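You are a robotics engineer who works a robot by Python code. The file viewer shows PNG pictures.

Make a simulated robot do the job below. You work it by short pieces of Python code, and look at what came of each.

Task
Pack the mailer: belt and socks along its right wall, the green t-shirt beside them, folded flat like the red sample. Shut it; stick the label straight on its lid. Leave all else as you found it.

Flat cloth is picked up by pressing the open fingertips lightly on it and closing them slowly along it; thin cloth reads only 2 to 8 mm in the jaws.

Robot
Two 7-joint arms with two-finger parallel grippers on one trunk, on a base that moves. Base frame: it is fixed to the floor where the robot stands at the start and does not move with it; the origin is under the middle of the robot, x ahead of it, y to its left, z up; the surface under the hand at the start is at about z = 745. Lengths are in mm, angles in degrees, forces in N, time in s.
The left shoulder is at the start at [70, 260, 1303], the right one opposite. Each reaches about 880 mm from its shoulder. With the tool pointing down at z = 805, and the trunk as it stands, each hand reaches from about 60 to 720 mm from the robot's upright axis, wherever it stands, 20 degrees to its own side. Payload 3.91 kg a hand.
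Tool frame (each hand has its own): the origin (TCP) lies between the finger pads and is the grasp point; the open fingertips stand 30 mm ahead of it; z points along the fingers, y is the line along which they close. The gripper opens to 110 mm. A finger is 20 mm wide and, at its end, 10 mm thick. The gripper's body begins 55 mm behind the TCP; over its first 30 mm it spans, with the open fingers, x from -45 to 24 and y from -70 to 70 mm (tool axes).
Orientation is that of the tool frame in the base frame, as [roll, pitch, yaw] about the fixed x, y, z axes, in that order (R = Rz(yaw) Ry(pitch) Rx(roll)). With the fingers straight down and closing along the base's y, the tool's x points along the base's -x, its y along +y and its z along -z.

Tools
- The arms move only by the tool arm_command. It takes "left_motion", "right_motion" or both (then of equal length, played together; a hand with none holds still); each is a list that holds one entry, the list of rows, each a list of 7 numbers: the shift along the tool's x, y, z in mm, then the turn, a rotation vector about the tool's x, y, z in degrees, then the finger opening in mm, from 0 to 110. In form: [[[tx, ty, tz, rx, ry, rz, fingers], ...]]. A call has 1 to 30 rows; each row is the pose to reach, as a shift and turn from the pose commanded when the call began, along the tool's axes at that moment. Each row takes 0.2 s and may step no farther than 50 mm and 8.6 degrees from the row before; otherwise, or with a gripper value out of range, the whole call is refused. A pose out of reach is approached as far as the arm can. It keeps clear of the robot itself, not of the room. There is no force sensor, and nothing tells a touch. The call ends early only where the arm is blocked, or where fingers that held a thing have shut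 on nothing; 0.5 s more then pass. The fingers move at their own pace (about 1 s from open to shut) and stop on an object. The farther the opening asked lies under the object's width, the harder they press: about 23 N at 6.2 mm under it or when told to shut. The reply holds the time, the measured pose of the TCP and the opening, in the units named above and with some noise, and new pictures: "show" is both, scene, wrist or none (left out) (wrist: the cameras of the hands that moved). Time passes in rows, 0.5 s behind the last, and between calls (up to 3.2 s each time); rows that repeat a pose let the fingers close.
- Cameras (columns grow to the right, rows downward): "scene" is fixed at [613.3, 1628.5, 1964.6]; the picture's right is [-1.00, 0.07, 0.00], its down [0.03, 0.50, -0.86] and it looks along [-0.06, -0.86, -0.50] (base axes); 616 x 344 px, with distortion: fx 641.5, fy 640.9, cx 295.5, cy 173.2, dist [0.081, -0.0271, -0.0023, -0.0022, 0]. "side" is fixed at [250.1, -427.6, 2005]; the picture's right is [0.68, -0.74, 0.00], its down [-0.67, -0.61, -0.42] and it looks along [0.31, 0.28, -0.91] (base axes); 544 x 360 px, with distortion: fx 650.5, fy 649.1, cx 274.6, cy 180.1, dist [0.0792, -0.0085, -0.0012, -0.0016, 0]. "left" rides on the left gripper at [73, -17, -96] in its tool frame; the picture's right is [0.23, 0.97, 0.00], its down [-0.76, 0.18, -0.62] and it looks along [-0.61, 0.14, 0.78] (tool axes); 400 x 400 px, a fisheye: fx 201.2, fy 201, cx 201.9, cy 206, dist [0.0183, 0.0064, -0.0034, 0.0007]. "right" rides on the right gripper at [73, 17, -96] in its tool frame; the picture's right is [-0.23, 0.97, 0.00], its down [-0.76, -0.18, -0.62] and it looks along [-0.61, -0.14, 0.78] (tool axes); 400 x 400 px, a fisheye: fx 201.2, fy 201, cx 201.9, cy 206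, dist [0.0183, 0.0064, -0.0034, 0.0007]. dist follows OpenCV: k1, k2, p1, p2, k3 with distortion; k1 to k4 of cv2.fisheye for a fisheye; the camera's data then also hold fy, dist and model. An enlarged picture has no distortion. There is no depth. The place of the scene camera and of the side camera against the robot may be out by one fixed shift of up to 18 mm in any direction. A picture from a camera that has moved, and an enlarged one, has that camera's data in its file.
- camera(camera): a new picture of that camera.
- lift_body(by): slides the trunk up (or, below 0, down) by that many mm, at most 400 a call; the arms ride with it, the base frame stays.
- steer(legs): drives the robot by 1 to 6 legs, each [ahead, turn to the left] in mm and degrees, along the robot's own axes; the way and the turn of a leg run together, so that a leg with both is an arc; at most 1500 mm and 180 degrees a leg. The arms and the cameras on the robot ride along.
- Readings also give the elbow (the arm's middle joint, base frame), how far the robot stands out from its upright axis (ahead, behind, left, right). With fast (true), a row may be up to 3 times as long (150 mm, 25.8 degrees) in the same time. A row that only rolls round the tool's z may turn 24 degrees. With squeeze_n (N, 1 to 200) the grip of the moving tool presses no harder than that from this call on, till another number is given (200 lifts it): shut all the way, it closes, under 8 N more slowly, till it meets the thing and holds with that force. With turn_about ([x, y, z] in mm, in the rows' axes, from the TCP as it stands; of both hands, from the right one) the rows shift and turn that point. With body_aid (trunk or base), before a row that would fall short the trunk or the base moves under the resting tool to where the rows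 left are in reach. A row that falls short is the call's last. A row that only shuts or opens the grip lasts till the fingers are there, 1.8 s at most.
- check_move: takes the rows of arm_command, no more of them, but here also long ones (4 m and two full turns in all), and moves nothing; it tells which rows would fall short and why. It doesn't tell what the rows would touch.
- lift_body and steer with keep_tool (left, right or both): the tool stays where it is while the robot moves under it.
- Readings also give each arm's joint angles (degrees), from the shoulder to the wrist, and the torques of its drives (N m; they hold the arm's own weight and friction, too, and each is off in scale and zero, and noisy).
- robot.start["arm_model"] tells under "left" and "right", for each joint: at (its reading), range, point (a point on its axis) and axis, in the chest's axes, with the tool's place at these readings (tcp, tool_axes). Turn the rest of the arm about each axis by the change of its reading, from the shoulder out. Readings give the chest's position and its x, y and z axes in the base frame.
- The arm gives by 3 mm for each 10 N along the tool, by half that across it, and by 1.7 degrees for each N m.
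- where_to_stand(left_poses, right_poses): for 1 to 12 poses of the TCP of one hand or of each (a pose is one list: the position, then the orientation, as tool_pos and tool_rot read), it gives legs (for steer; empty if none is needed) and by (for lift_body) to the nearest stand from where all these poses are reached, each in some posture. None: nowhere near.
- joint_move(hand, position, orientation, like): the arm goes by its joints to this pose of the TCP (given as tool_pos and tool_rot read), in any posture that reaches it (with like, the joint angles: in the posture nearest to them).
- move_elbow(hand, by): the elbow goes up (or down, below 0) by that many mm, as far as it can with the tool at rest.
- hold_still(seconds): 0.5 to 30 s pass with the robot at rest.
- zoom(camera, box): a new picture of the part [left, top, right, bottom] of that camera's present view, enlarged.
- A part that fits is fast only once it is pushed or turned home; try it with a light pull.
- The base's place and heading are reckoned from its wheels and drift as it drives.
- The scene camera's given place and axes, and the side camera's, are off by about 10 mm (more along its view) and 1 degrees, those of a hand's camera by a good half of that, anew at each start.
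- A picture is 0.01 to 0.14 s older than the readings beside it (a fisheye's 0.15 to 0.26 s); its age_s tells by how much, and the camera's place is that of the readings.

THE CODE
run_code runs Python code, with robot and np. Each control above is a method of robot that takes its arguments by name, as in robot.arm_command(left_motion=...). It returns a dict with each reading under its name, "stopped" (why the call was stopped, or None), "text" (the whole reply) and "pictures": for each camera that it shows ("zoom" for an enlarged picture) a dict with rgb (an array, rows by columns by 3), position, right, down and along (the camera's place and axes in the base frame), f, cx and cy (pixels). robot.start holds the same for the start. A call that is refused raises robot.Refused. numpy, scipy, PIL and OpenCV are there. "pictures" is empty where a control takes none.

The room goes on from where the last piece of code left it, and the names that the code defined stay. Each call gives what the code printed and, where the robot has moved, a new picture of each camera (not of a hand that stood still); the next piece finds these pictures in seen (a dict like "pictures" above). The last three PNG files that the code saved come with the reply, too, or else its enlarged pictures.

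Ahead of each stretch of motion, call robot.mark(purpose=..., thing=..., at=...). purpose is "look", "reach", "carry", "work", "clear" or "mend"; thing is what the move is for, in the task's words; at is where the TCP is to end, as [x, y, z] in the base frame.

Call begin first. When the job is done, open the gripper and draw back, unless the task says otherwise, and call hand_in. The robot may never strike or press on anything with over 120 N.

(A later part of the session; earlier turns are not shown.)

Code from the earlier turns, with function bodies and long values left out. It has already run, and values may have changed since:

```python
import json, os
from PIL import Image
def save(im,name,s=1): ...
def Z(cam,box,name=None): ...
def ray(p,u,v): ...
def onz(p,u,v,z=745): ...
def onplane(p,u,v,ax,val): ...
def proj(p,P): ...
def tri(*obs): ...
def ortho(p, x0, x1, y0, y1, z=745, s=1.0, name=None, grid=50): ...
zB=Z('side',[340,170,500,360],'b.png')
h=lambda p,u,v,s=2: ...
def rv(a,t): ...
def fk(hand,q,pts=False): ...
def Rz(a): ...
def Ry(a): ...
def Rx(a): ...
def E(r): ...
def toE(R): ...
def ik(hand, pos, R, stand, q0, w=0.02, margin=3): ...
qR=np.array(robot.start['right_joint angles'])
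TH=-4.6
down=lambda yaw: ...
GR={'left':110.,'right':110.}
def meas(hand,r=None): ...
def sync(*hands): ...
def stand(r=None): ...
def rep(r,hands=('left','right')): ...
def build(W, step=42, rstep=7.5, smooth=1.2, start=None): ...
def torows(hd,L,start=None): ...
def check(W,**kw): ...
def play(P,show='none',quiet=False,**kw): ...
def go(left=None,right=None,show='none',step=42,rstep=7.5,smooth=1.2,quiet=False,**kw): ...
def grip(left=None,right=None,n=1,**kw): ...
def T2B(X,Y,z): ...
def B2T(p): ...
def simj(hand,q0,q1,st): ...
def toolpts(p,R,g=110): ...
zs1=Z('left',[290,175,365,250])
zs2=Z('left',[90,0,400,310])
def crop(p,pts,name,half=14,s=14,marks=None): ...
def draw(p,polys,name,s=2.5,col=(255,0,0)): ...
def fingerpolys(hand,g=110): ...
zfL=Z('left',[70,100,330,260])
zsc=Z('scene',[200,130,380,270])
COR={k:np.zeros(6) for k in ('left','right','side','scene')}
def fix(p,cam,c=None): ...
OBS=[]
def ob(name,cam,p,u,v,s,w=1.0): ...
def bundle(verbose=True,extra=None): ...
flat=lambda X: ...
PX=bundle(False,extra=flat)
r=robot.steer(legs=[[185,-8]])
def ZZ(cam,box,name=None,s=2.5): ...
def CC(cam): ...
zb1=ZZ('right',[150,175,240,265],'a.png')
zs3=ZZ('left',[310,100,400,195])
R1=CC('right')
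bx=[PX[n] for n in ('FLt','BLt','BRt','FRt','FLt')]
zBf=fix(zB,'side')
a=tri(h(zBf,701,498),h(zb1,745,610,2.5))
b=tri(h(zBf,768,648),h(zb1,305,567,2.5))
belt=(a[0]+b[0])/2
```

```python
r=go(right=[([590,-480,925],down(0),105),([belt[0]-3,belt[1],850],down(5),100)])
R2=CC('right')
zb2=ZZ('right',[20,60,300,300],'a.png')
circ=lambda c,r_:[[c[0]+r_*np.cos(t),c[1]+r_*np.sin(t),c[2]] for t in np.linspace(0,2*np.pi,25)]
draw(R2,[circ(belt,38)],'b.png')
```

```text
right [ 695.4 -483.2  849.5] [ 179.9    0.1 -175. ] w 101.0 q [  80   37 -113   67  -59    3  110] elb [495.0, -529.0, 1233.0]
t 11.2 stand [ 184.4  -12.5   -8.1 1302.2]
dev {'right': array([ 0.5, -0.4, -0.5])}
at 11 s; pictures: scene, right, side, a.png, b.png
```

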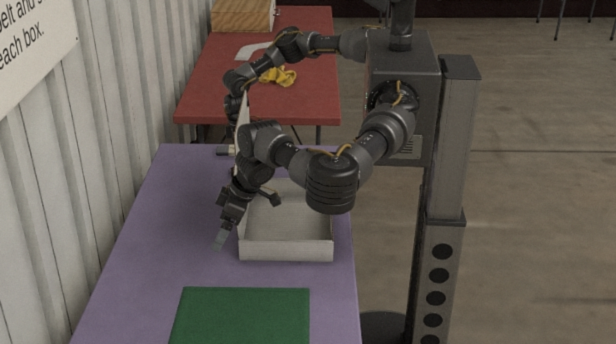

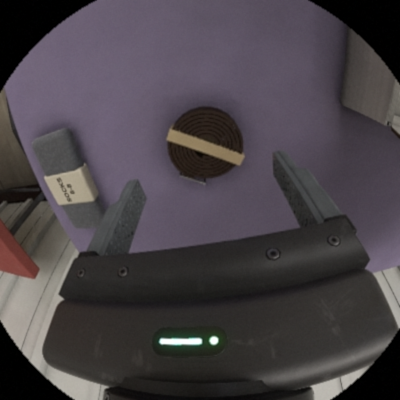

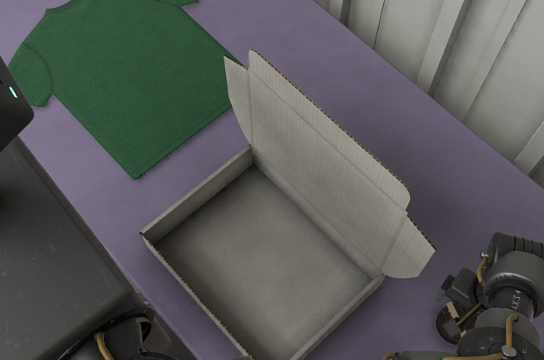

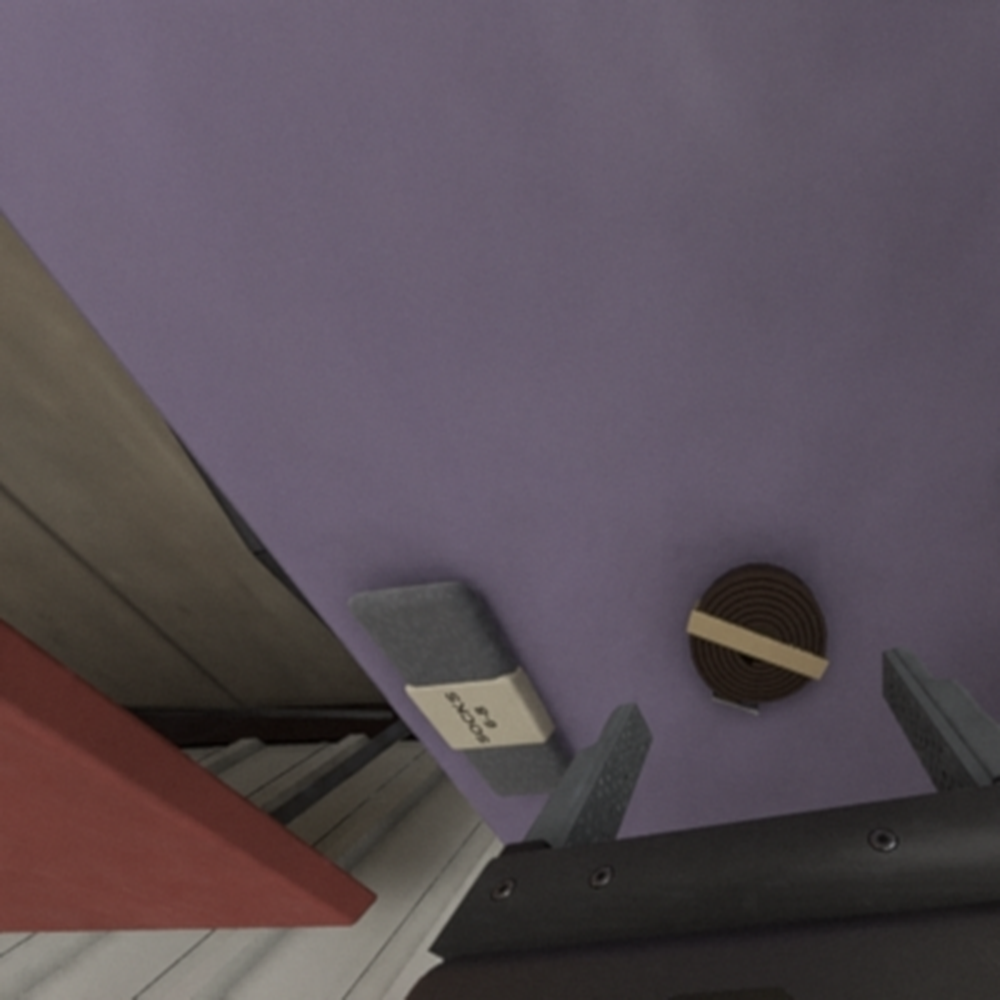

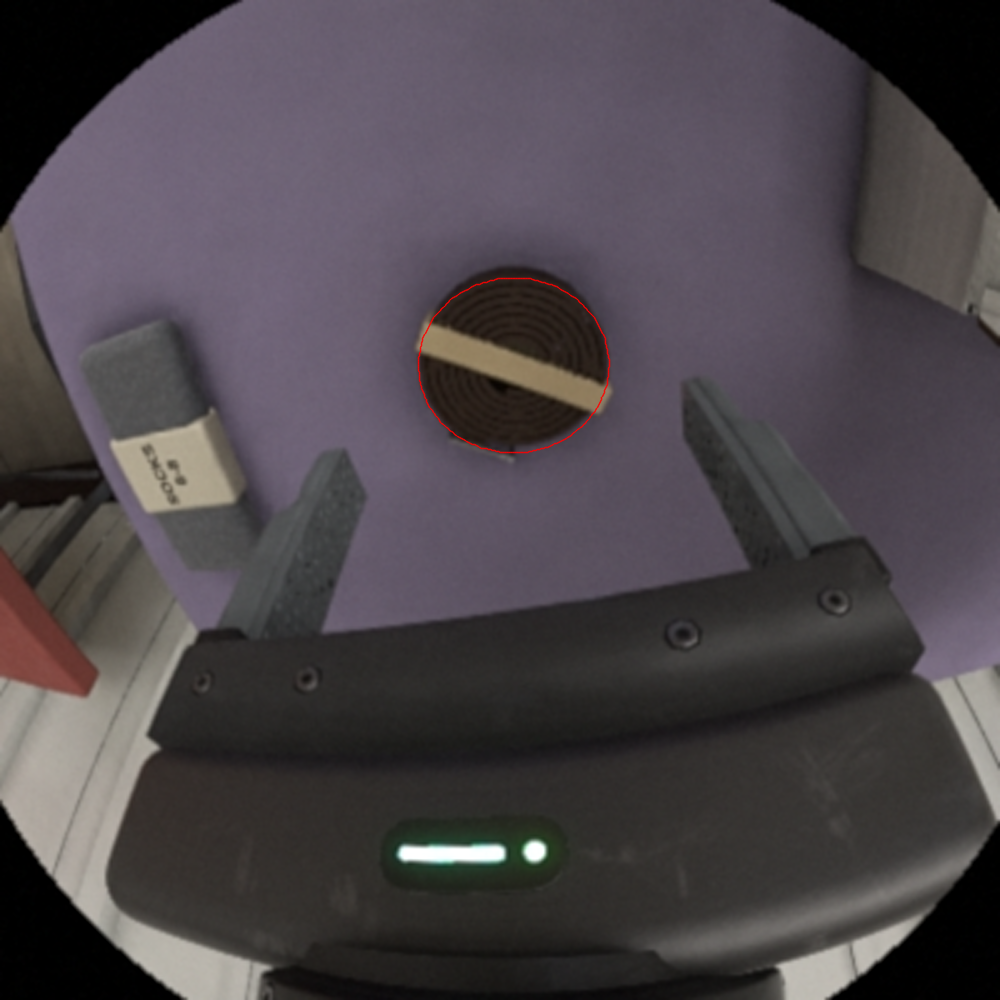

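```python
a=tri(h(zb2,826,671,2.5),h(zb1,745,610,2.5));b=tri(h(zb2,691,621,2.5),h(zb1,305,567,2.5));print(a,b)
belt=(a[0]+b[0])/2;print(belt)
zscf=fix(zsc,'scene')
print('band far corners',tri(h(zb2,452,750,2.5),h(zscf,392,91,2.5)),tri(h(zb2,554,732,2.5),h(zscf,389,159,2.5)))
for z in (765,770): print(z,[onz(*h(zb2,u,v,2.5),z=z) for u,v in((405,685),(452,750),(545,743),(507,679),(348,600),(500,795))])
bc=np.array([belt[0],belt[1],779])
r=go(right=[(bc+[0,0,25],down(5),100),(bc,down(5),100,18)])
r=grip(right=60,squeeze_n=20)
```

```text
(array([ 714.3, -446.6,  764.8]), [0.8, 0.8]) (array([ 677.5, -516.1,  763. ]), [1.2, 1.2])
[ 695.9 -481.3  763.9]
band far corners (array([ 744. , -701.4,  759.9]), [1.8, 1.8]) (array([ 745.4, -632.5,  747.5]), [0.4, 0.4])
765 [array([ 691., -688.,  765.]), array([ 739., -693.,  765.]), array([ 741.7, -628.6,  765. ]), array([ 695.4, -627.1,  765. ]), array([ 644.6, -680.9,  765. ]), array([ 783. , -686.1,  765. ])]
770 [array([ 689.1, -682.2,  770. ]), array([ 735.7, -687.1,  770. ]), array([ 738.4, -624.4,  770. ]), array([ 693.4, -622.9,  770. ]), array([ 643.9, -675.2,  770. ]), array([ 778.6, -680.3,  770. ])]
right [ 696.7 -481.6  778.1] [ 179.9    0.1 -175. ] w 101.0 q [  71   32 -114   54  -53    5  105] elb [504.0, -497.0, 1181.0]
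t 12.5 stand [ 184.7  -12.4   -8.1 1302.2]
dev {'right': array([ 0.8, -0.3, -0.9])}
right [ 697.1 -481.6  778.8] [ 179.9    0.2 -175. ] w 77.8 q [  71   32 -114   54  -53    5  105] elb [504.0, -497.0, 1182.0]
t 13.7 stand [ 184.5  -12.5   -8.1 1302.2]
dev {'right': array([ 1.2, -0.3, -0.2])}
at 14 s; pictures: scene, right, side
```

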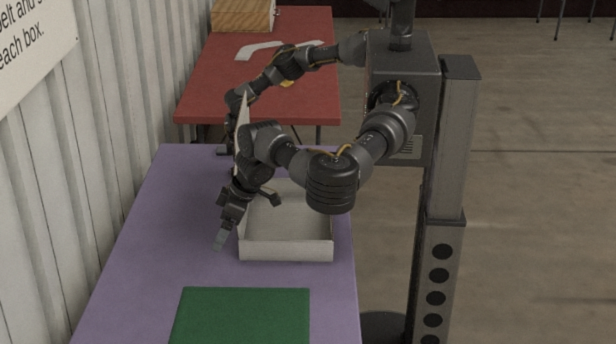

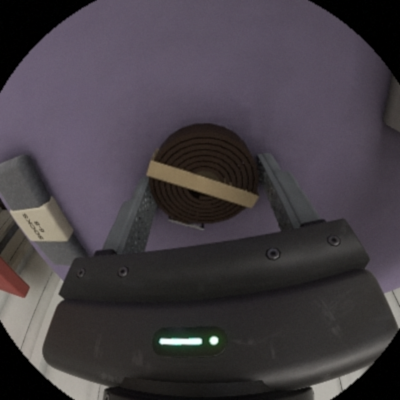

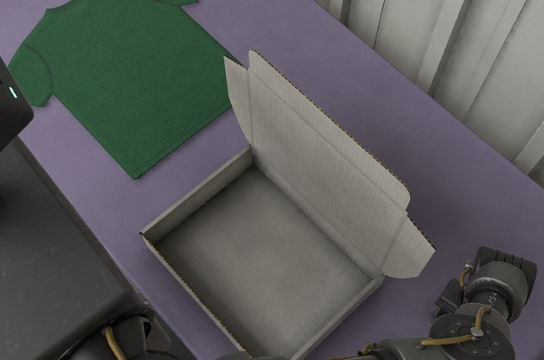

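```python
bp=T2B(466,-219,875)
robot.mark(purpose='carry',thing='belt',at=[float(bp[0]),float(bp[1]),782])
W=[([688,-481,840],None),([570,-410,882],down(35)),(bp,down(65))]
check({'right':W})
r=go(right=W)
R3=CC('right')
draw(R3,[bx,circ(np.r_[bp[:2],748],39)],'a.png')
sd3=ZZ('side',[130,200,420,360]);draw(sd3,[bx,circ(np.r_[bp[:2],748],39)],'b.png')
```

```text
12 rows: every row is in reach
!! time: 15.0
left_tool_pos: [709.2, 347.3, 1079.9]
left_tool_rot: [179.8, 25.0, 171.8]
left_width: 110.0
left_joint angles: [98.4, 72.5, -94.7, 126.4, -76.2, -16.1, 142.1]
left_joint torques: [15.29, -0.82, 5.51, 1.57, 0.68, -0.32, 0.02]
left_elbow: [480.0, 563.0, 1320.0]
right_tool_pos: [633.3, -448.2, 860.0]
right_tool_rot: [-179.9, 0.4, -161.1]
right_width: 61.3
right_joint angles: [81.2, 44.4, -113.6, 89.7, -59.9, -6.3, 108.0]
right_joint torques: [20.01, 0.66, 5.32, -0.02, -0.07, 0.03, 0.1]
right_elbow: [465.0, -562.0, 1245.0]
right joints allow a turn about the tool's z of: [70.0, -290.0]
trunk travel left (down, up): [-811.0, 129.0]
robot x, y, heading: [185.7, -12.0, -7.8]
stands out: [570.0, 280.0, 680.0, 580.0]
chest position: [183.5, -12.5, 1301.3]
chest axes: [[0.9902, -0.14, 0.0007], [0.14, 0.9902, 0.0001], [-0.0007, 0.0, 1.0]]
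stopped in row 5 (right hand): the held thing left the tool; the commanded pose is now the measured one
STOPPED: stopped in row 5 (right hand): the held thing left the tool; the commanded pose is now the measured one
right [ 633.3 -448.2  860. ] [-179.9    0.4 -161.1] w 61.3 q [  81   44 -114   90  -60   -6  108] elb [465.0, -562.0, 1245.0]
t 15.0 stand [ 183.5  -12.5   -8.  1301.3]
dev {'right': array([ 186.4, -192.5,  -15. ])}
at 15 s; pictures: scene, right, side, a.png, b.png
```

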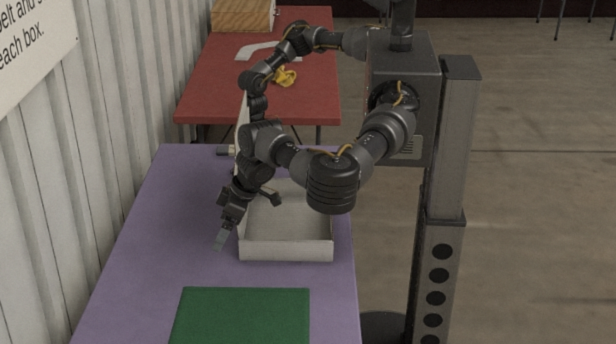

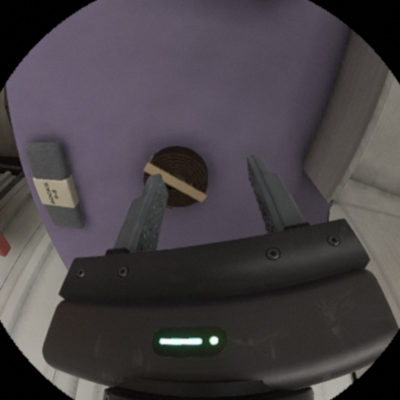

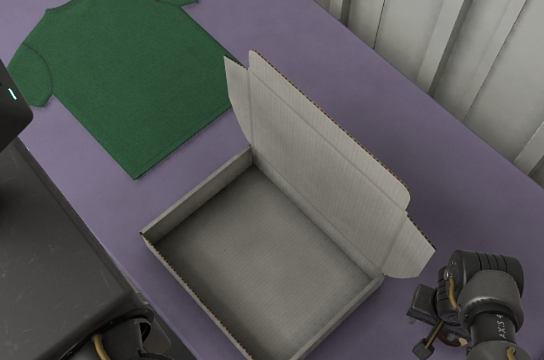

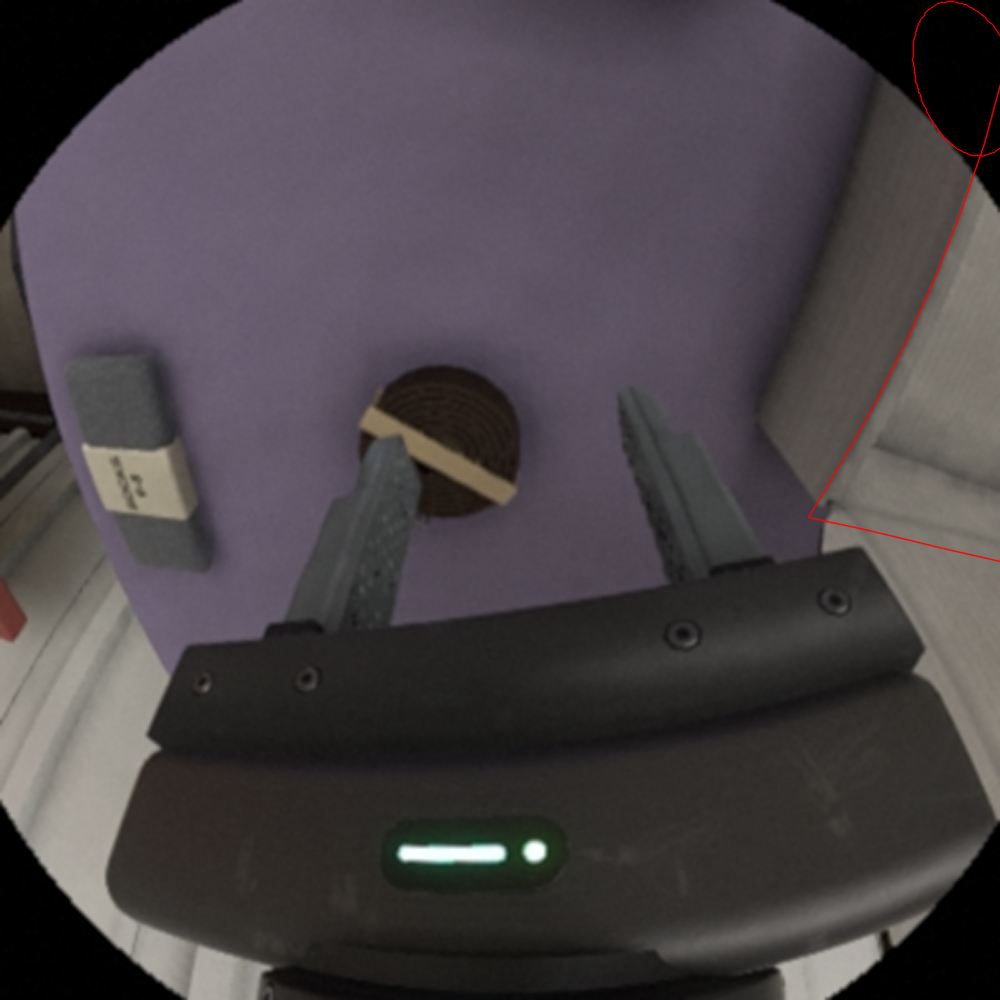

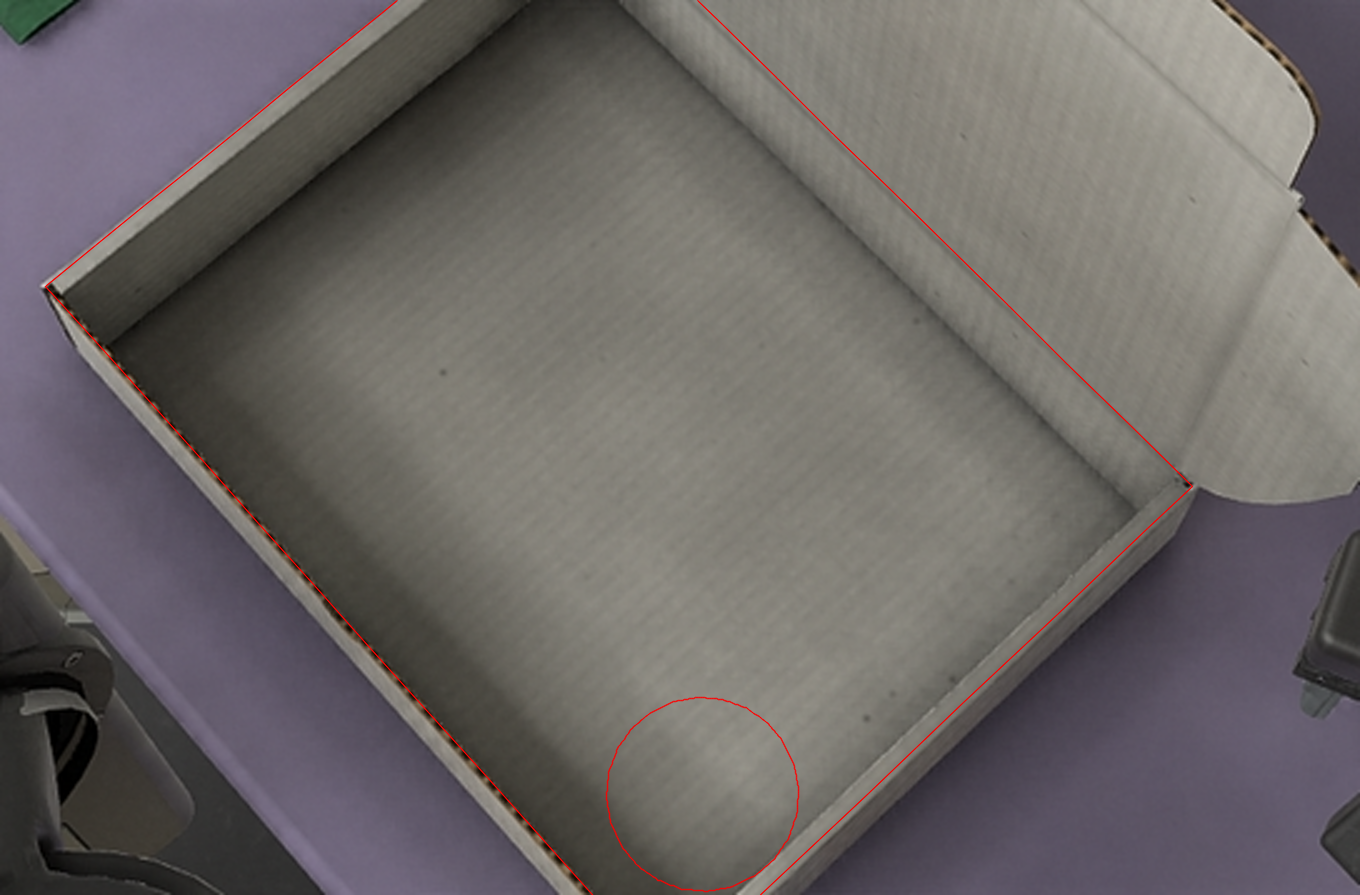

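```python
sync('right');GR['right']=60
print(sorted(os.listdir('pics'))[-20:])
zb3=ZZ('right',[130,130,230,230],'a.png')
zb3s=ZZ('right',[15,125,135,245],'b.png')
```

```text
['060_left.json', '060_left.png', '060_right.json', '060_right.png', '060_scene.json', '060_scene.png', '060_side.json', '060_side.png', '063_right.json', '063_right.png', '064_zoom.json', '064_zoom.png', '065_left.json', '065_left.png', '065_right.json', '065_right.png', '065_scene.json', '065_scene.png', '065_side.json', '065_side.png']
at 15 s; pictures: a.png, b.png
```

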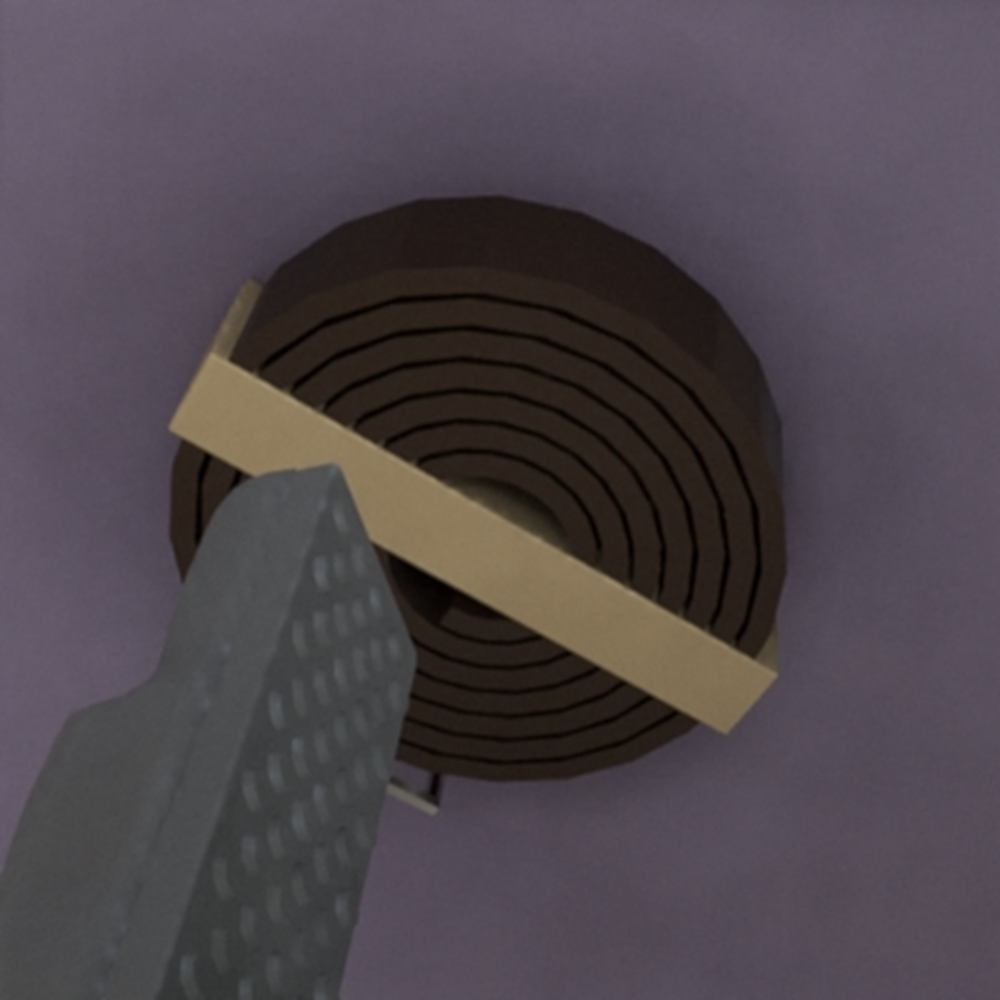

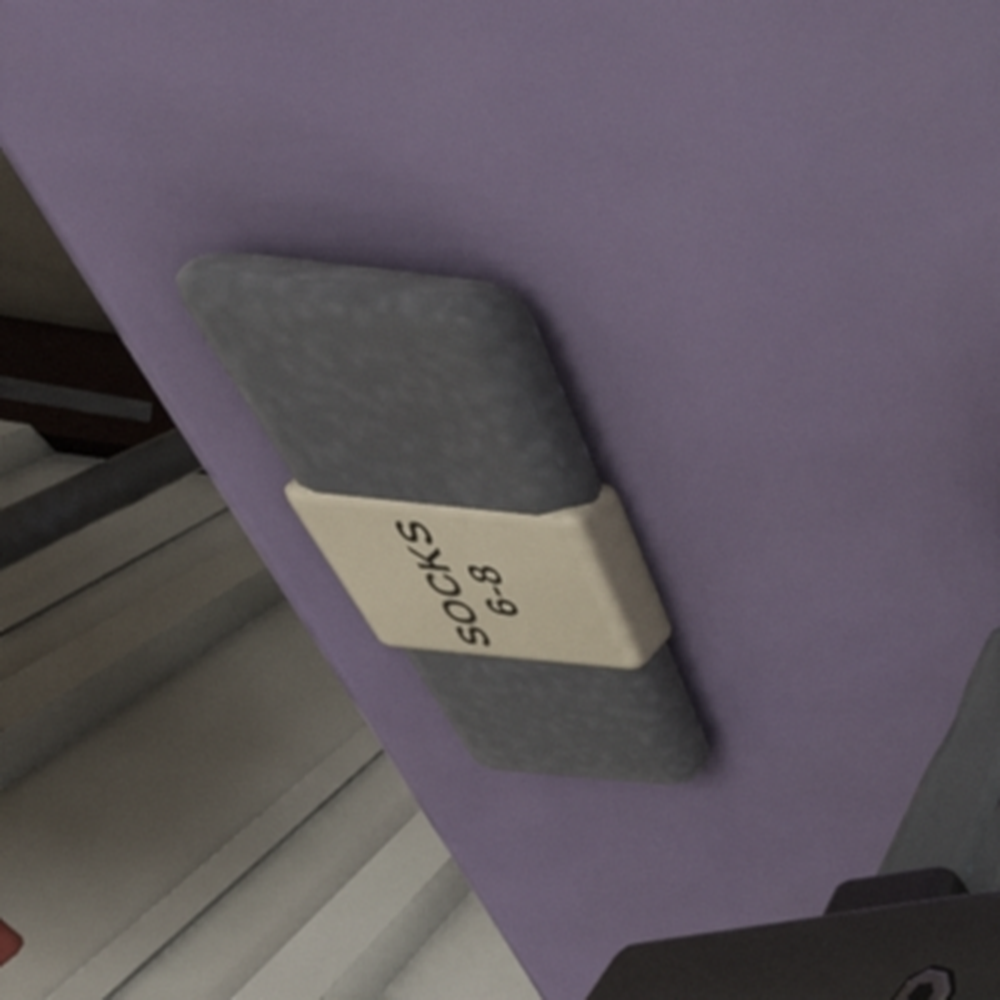

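```python
def load(nm,cam):
    j=json.load(open('pics/'+nm+'.json'));p={k:(np.array(v) if isinstance(v,list) else v) for k,v in j.items()};p['rgb']=np.array(Image.open('pics/'+nm+'.png').convert('RGB'));return p
print(open('pics/060_right.json').read())
for nm,o in dict(c1=[h(zb3,211,353,2.5),h(zb1,307,543,2.5)],c2=[h(zb3,168,430,2.5),h(zb1,303,590,2.5)],c3=[h(zb3,778,675,2.5),h(zb1,750,588,2.5)],c4=[h(zb3,727,734,2.5),h(zb1,739,633,2.5)],bot=[h(zb3,248,279,2.5),h(zb1,318,470,2.5)]).items(): print(nm,tri(*o))
print('top',[onz(*h(zb3,u,v,2.5),z=764) for u,v in((211,353),(168,430),(778,675),(727,734))])
print('socks',tri(h(zb3s,668,635,2.5),h(zb2,554,732,2.5),h(zscf,389,159,2.5)),tri(h(zb3s,383,644,2.5),h(zb2,452,750,2.5),h(zscf,392,91,2.5)))
g=np.array(Image.open('pics/060_right.png').convert('RGB'));save(g[100:260,110:330],'a.png',6)
```

```text
{"position": [623.3, -471.5, 874.3], "right": [0.1428, 0.9897, 0.0035], "down": [0.7727, -0.1137, 0.6246], "along": [0.6186, -0.0865, -0.7809], "f": 201.2, "cx": 201.9, "cy": 206.0, "fy": 201.0, "dist": [0.0183, 0.0064, -0.0034, 0.0007], "model": "fisheye", "age_s": 0.192}
c1 (array([ 647.2, -499.5,  791.9]), [0.4, 0.4])
c2 (array([ 655.7, -504.1,  792.8]), [0.4, 0.4])
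c3 (array([ 683.9, -438.9,  787.9]), [1.5, 1.5])
c4 (array([ 692.8, -443.7,  788.2]), [1.6, 1.6])
bot (array([ 647.1, -499.4,  775. ]), [0.4, 0.4])
top [array([ 661.7, -506.8,  764. ]), array([ 672.2, -512.5,  764. ]), array([ 699.6, -437.1,  764. ]), array([ 709.9, -442.6,  764. ])]
socks (array([ 744.5, -630. ,  747.3]), [3.5, 1.8, 1.9]) (array([ 743. , -696.2,  761.3]), [3.4, 2.1, 3.2])
at 15 s; pictures: a.png
```

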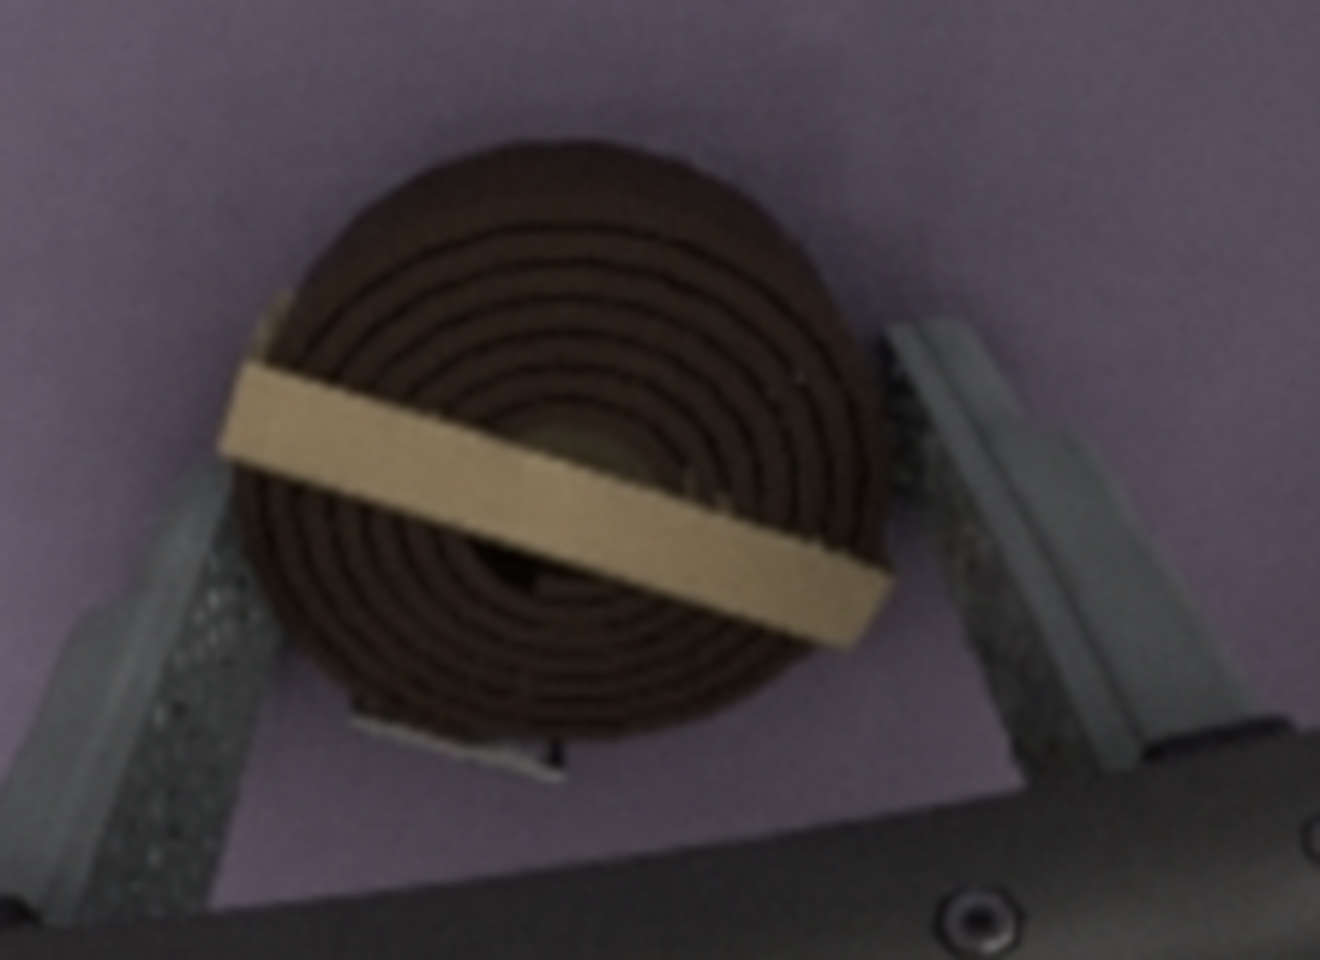

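```python
G=fix(load('060_right','right'),'right')
cv=lambda u,v:(G,(u+.5)/6-.5+110,(v+.5)/6-.5+100)
for z in (760,765,770,775):
    a=onz(*cv(233,404),z=z);b=onz(*cv(872,614),z=z);print(z,(a+b)/2,np.linalg.norm(a-b))
for z in (760,765,770,775):
    a=onz(*h(zb2,826,671,2.5),z=z);b=onz(*h(zb2,691,621,2.5),z=z);c=onz(*h(zb3,189,391,2.5),z=z);d=onz(*h(zb3,752,704,2.5),z=z);print(z,(a+b)/2,np.linalg.norm(a-b),(c+d)/2,np.linalg.norm(c-d))
print(tri(cv(233,404),h(zb2,691,621,2.5),h(zb1,305,567,2.5)),tri(cv(872,614),h(zb2,826,671,2.5),h(zb1,745,610,2.5)),tri(cv(283,293),h(zb1,318,470,2.5)))
p=np.array([697.1,-481.6,778.8]);R=down(5)
pol=[np.array([[10,s*38.9,0],[10,s*38.9,30],[-10,s*38.9,30],[-10,s*38.9,0]])@R.T+p for s in (1,-1)]
draw(G,pol+[circ(belt,38),circ(np.r_[belt[:2],745],38)],'a.png',5)
Image.open('a.png').crop((500,450,1700,1350)).save('a.png')
```

```text
760 [ 698.2 -481.9  760. ] 80.56059143809796
765 [ 695.  -481.6  765. ] 77.10468446690832
770 [ 691.8 -481.2  770. ] 73.64877749571879
775 [ 688.6 -480.9  775. ] 70.1928705245291
760 [ 698.2 -480.4  760. ] 80.27180953960118 [ 688.3 -475.1  760. ] 81.03603508684249
765 [ 696.2 -480.3  765. ] 78.12956955440325 [ 685.  -474.7  765. ] 78.9840830747163
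770 [ 694.1 -480.1  770. ] 75.98732956920546 [ 681.8 -474.2  770. ] 76.93213106259017
775 [ 692.1 -480.   775. ] 73.84508958400762 [ 678.5 -473.8  775. ] 74.880179050464
(array([ 677.4, -516. ,  763.1]), [0.2, 1.2, 1.1]) (array([ 715. , -446.9,  763.7]), [0.7, 1.2, 0.6]) (array([ 672.7, -514. ,  743. ]), [0.7, 0.7])
at 15 s; pictures: a.png
```

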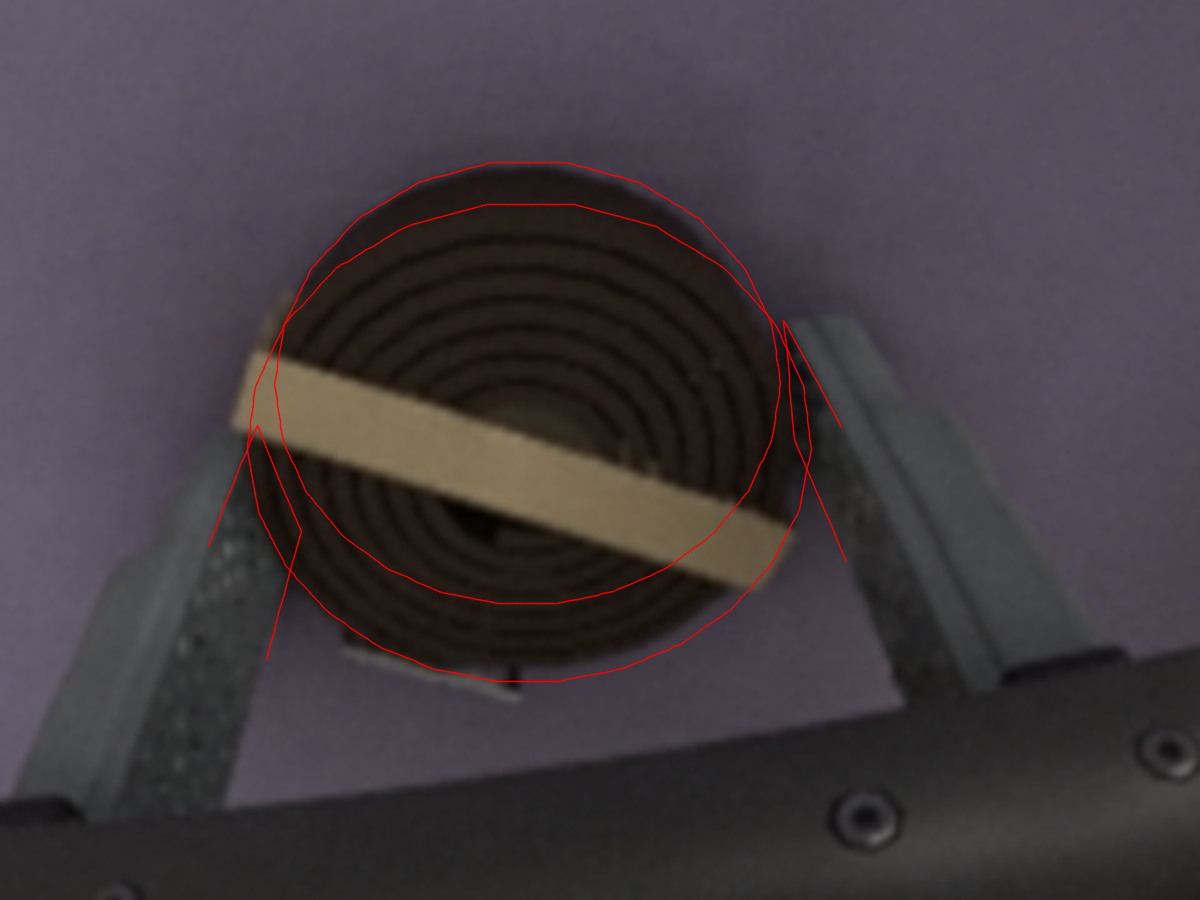

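```python
bc=np.array([685.8,-474.7,776.5])
robot.mark(purpose='mend',thing='belt',at=bc.tolist())
r=go(right=[(bc+[-10,5,50],down(-24),104),(bc+[0,0,25],down(-28.5),104),(bc,down(-28.5),104,18)])
r=grip(right=0,squeeze_n=25)
zb4=ZZ('right',[110,90,310,290],'a.png')
print(r['right_joint torques'])
```

```text
right [ 686.3 -474.6  776.4] [179.8   0.1 151.6] w 104.0 q [  69   34 -108   58  -56    0  137] elb [493.0, -507.0, 1174.0]
t 17.2 stand [ 184.6  -12.4   -8.1 1301.5]
dev {'right': array([ 0.5,  0.1, -0.1])}
right [ 686.5 -474.7  776.2] [179.8   0.1 151.6] w 79.0 q [  69   34 -108   58  -56    0  137] elb [493.0, -507.0, 1174.0]
t 18.4 stand [ 184.5  -12.4   -8.1 1301.5]
dev {'right': array([ 0.7,  0. , -0.3])}
[21.68, 3.9, 4.45, -0.38, 0.27, -0.08, 0.05]
at 18 s; pictures: scene, right, side, a.png
```

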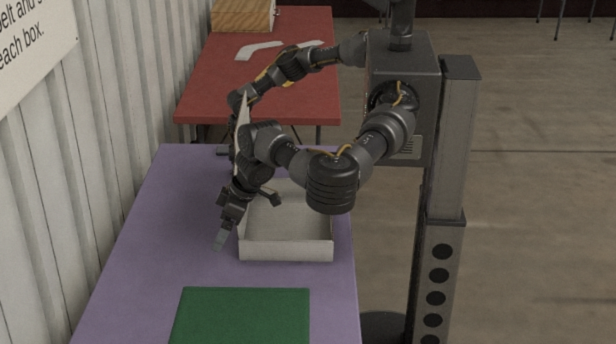

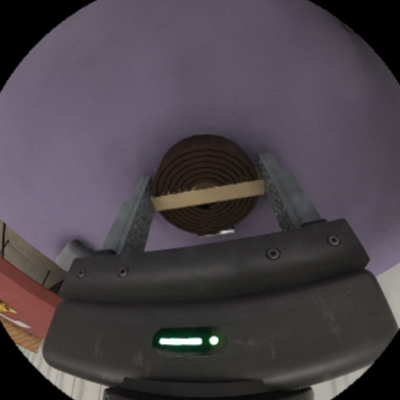

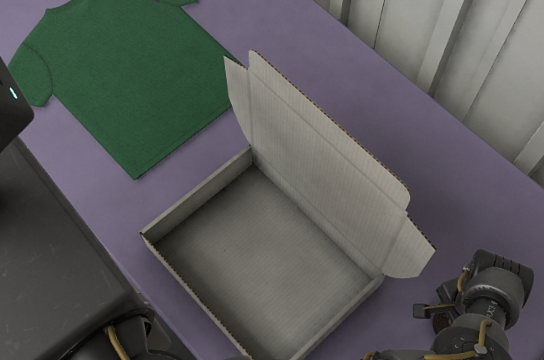

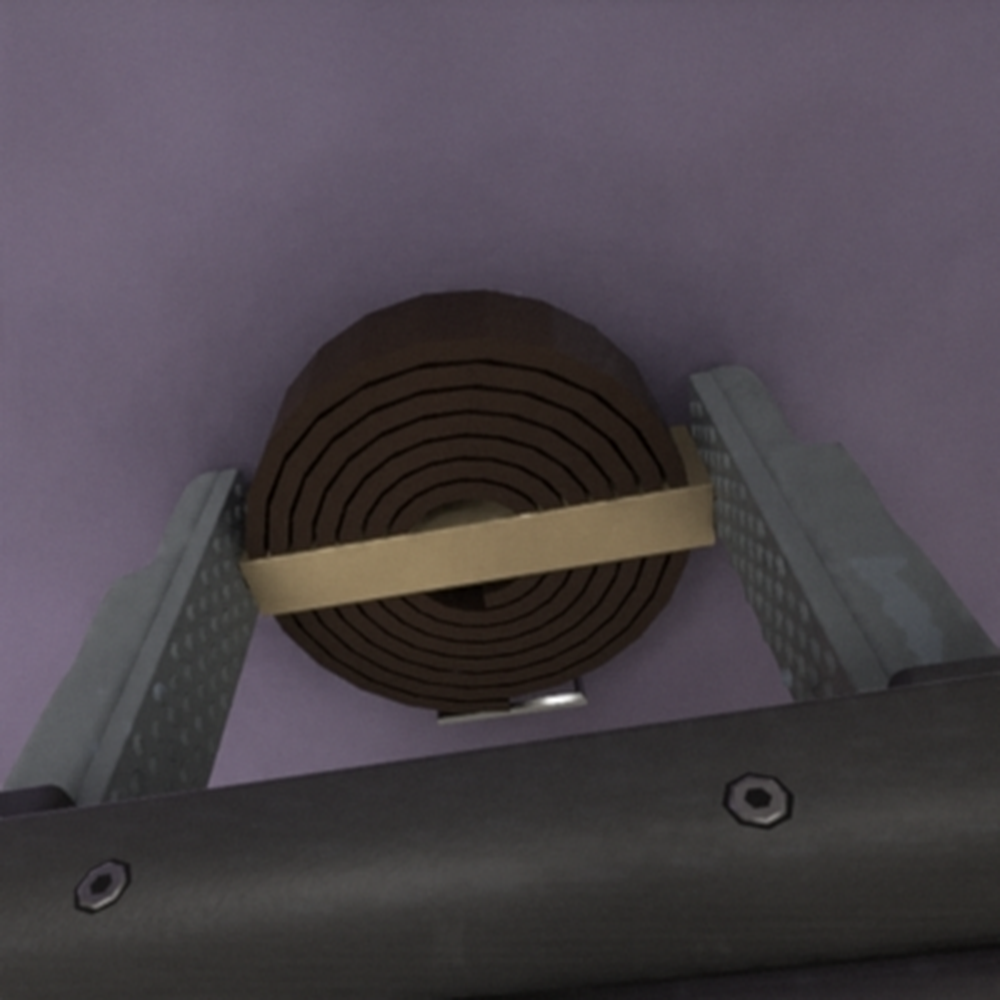

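```python
robot.mark(purpose='carry',thing='belt',at=[float(bp[0]),float(bp[1]),782])
r=go(right=[(bc+[0,0,30],None,0,12)])
zb5=ZZ('right',[110,90,310,290],'a.png')
```

```text
right [ 686.5 -474.6  805.9] [179.8   0.1 151.6] w 79.0 q [  72   36 -106   63  -59   -2  139] elb [489.0, -521.0, 1192.1]
t 19.5 stand [ 184.6  -12.6   -8.  1301.5]
dev {'right': array([ 0.7,  0.1, -0.6])}
at 20 s; pictures: scene, right, side, a.png
```

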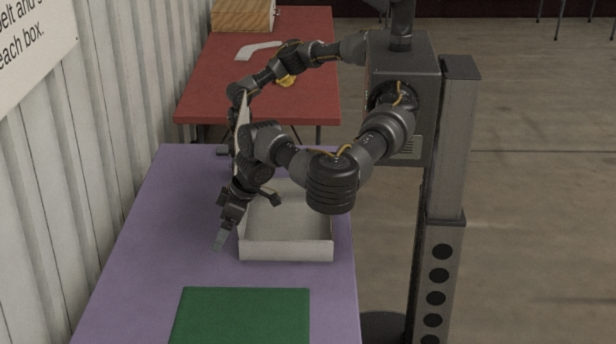

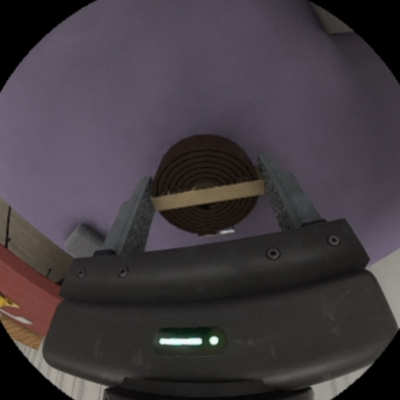

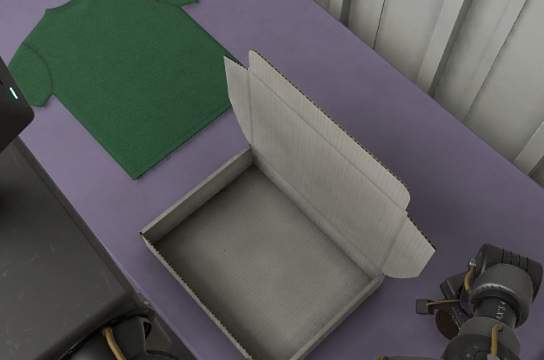

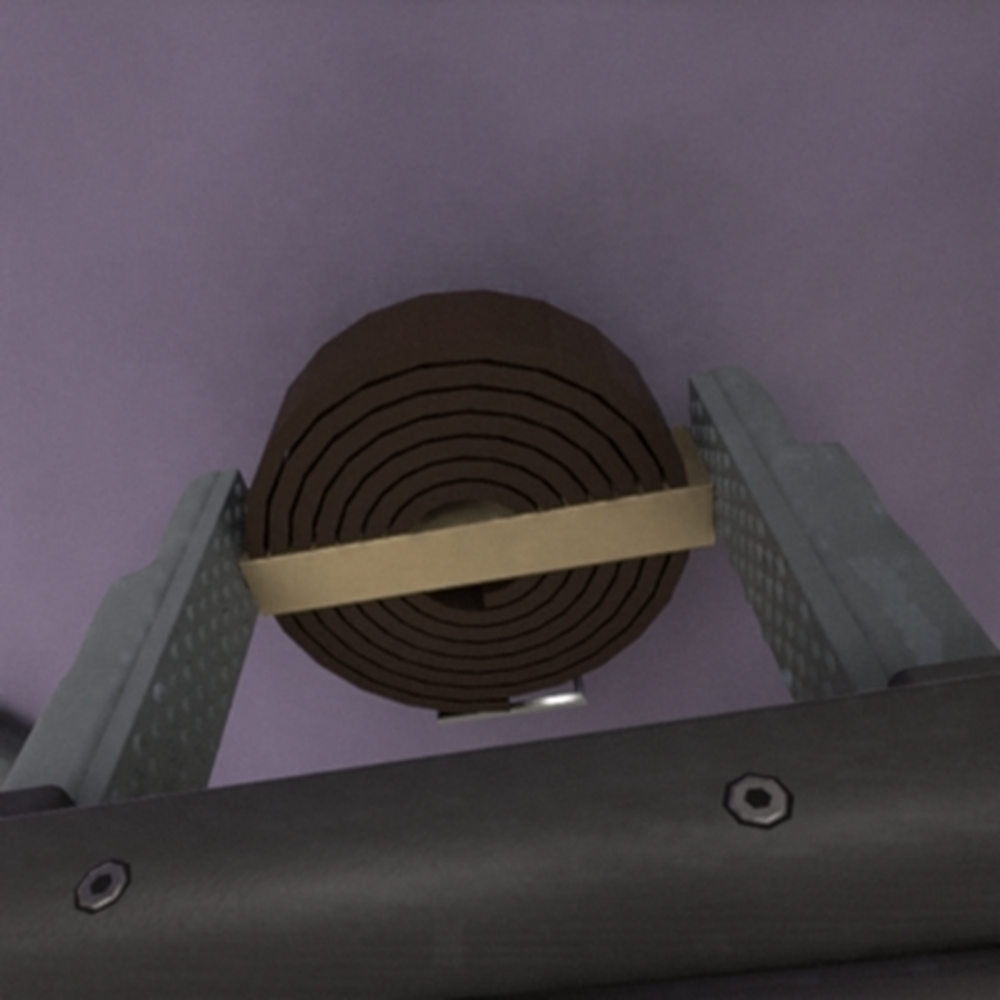

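```python
bp=T2B(466,-219,868)
W=[([672,-472,845],down(-18)),([570,-405,878],down(25)),(bp,down(65))]
r=go(right=W,step=36)
R3=CC('right')
draw(R3,[bx,circ(np.r_[bp[:2],748],39)],'a.png')
```

```text
right [ 447.3 -255.7  867.7] [ 179.8   -0.1 -115. ] w 79.0 q [  75   26 -118  133  -73  -33  122] elb [530.0, -469.0, 1197.0]
t 22.8 stand [ 184.5  -12.6   -8.1 1301.7]
dev {'right': array([ 0.4, -0. , -0.3])}
at 23 s; pictures: scene, right, side, a.png
```

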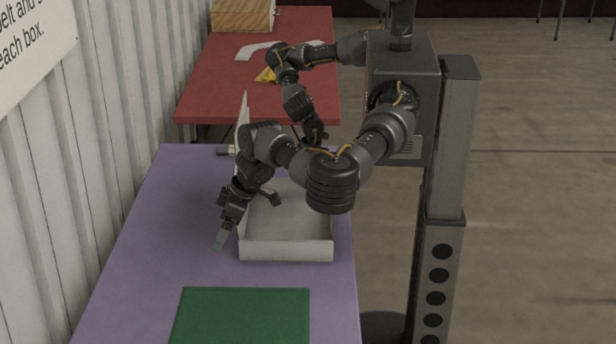

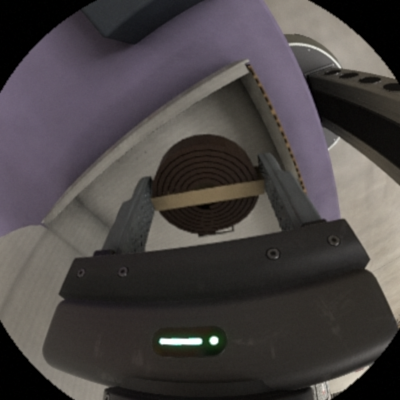

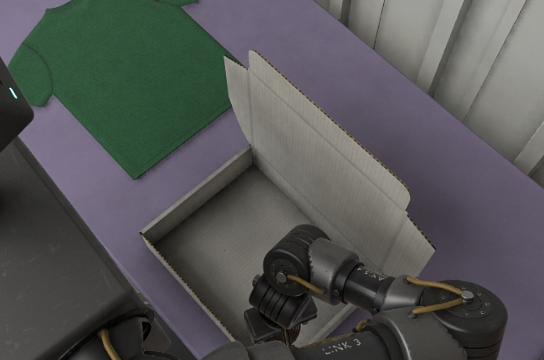

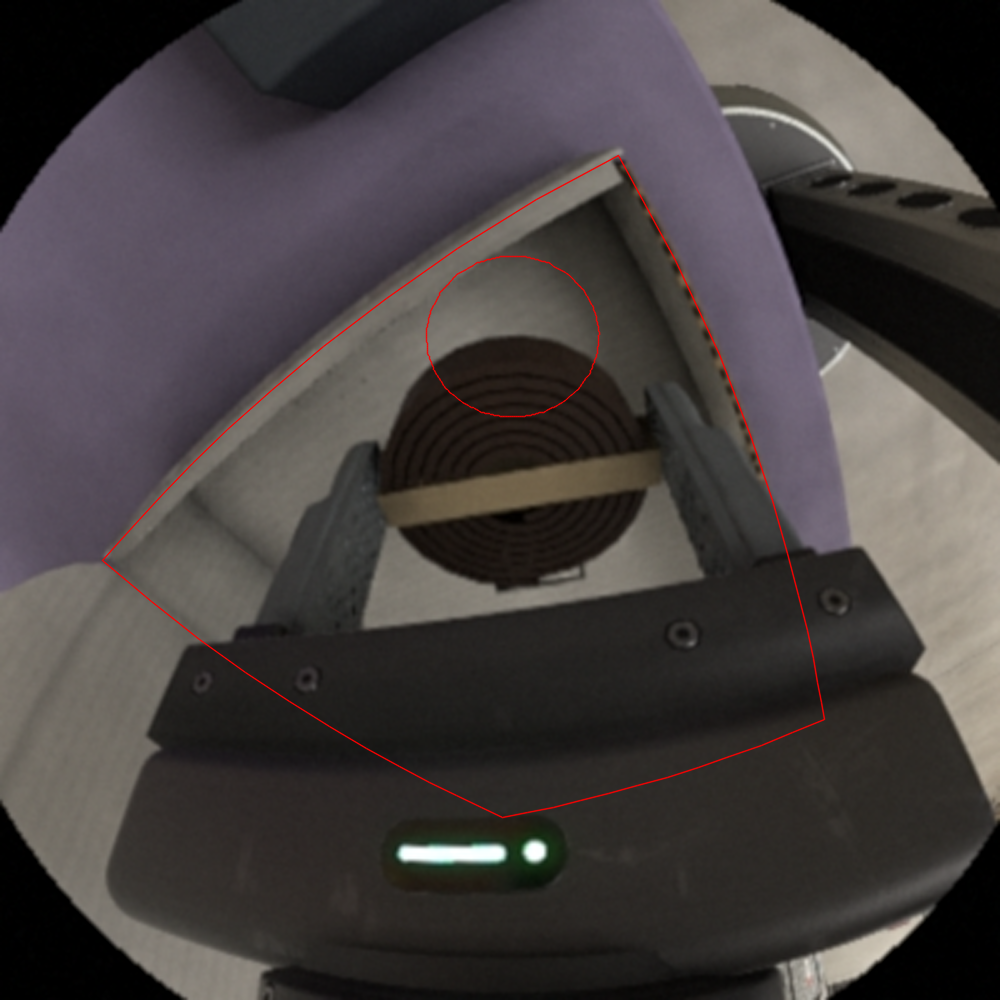

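```python
print([B2T(onz(*h(R3,u,v,2.5),z=821)) for u,v in((622,180),(420,285),(200,468))],[B2T(onz(*h(R3,u,v,2.5),z=748)) for u,v in((598,202),(190,492))])
bq=T2B(466,-219.5,780.5)
r=go(right=[(bq+[0,0,20],None),(bq,None,None,14)],step=35)
print(r['right_joint torques'])
robot.mark(purpose='clear',thing='belt',at=[float(bq[0]),float(bq[1]),870])
r=grip(right=89)
```

```text
[array([ 402. , -265.1,  821. ]), array([ 465.7, -269.6,  821. ]), array([ 577.5, -269.7,  821. ])] [array([ 402.5, -253. ,  748. ]), array([ 674.5, -257.2,  748. ])]
right [ 447.4 -256.2  780.4] [ 179.8    0.  -115.1] w 79.0 q [  64   28 -119  118  -62  -39  103] elb [497.0, -476.0, 1135.0]
t 24.2 stand [ 184.4  -12.6   -8.1 1300.8]
dev {'right': array([ 0.5, -0. , -0.1])}
[15.34, 1.33, 3.63, 4.49, 0.18, -0.09, 0.01]
right [ 447.3 -256.   780.1] [ 179.8   -0.1 -115.1] w 88.9 q [  64   28 -119  118  -62  -39  103] elb [496.0, -476.0, 1135.0]
t 24.8 stand [ 184.5  -12.4   -8.1 1300.8]
dev {'right': array([ 0.4,  0.2, -0.4])}
at 25 s; pictures: scene, right, side
```

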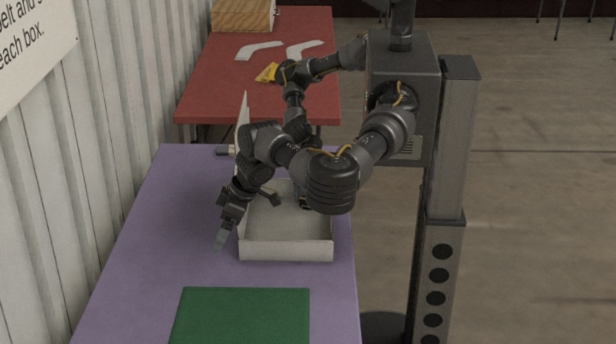

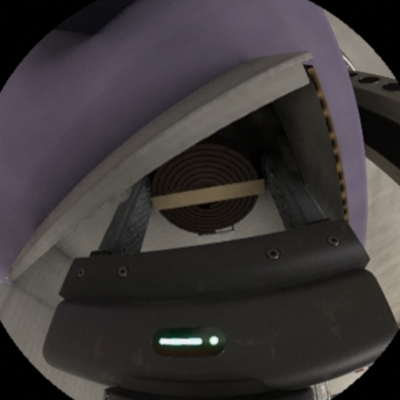

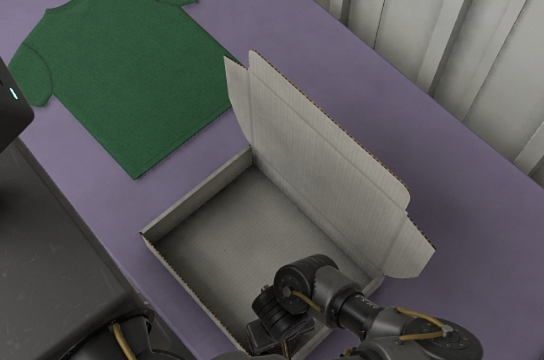

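```python
sk=np.array([708,-662,776.])
robot.mark(purpose='reach',thing='socks',at=sk.tolist())
W=[(bq+[0,0,85],None,89),([535,-440,900],down(30),92),([700,-660,905],down(-3),92)]
check({'right':W})
r=go(right=W)
r=robot.lift_body(by=-80);rep(r);sync()
zk=ZZ('right',[90,40,310,260],'a.png')
```

```text
15 rows: every row is in reach
right [ 700.8 -660.4  904.2] [179.8  -0.2 177.2] w 91.9 q [  82   33 -129   25  -61   35   88] elb [511.0, -511.0, 1233.0]
t 28.5 stand [ 184.   -13.    -8.1 1301.3]
dev {'right': array([ 0.8, -0.4, -0.8])}
left [ 709.9  347.5 1000. ] [179.8  25.  171.8] w 110.0 q [ 99  72 -95 126 -76 -16 142] elb [480.0, 563.0, 1240.0]
right [ 700.8 -659.7  824.9] [179.8  -0.3 177.2] w 91.9 q [  82   33 -129   25  -61   35   88] elb [511.0, -511.0, 1154.0]
t 30.0 stand [ 184.2  -12.4   -8.1 1221. ]
at 30 s; pictures: scene, right, left, side, a.png
```

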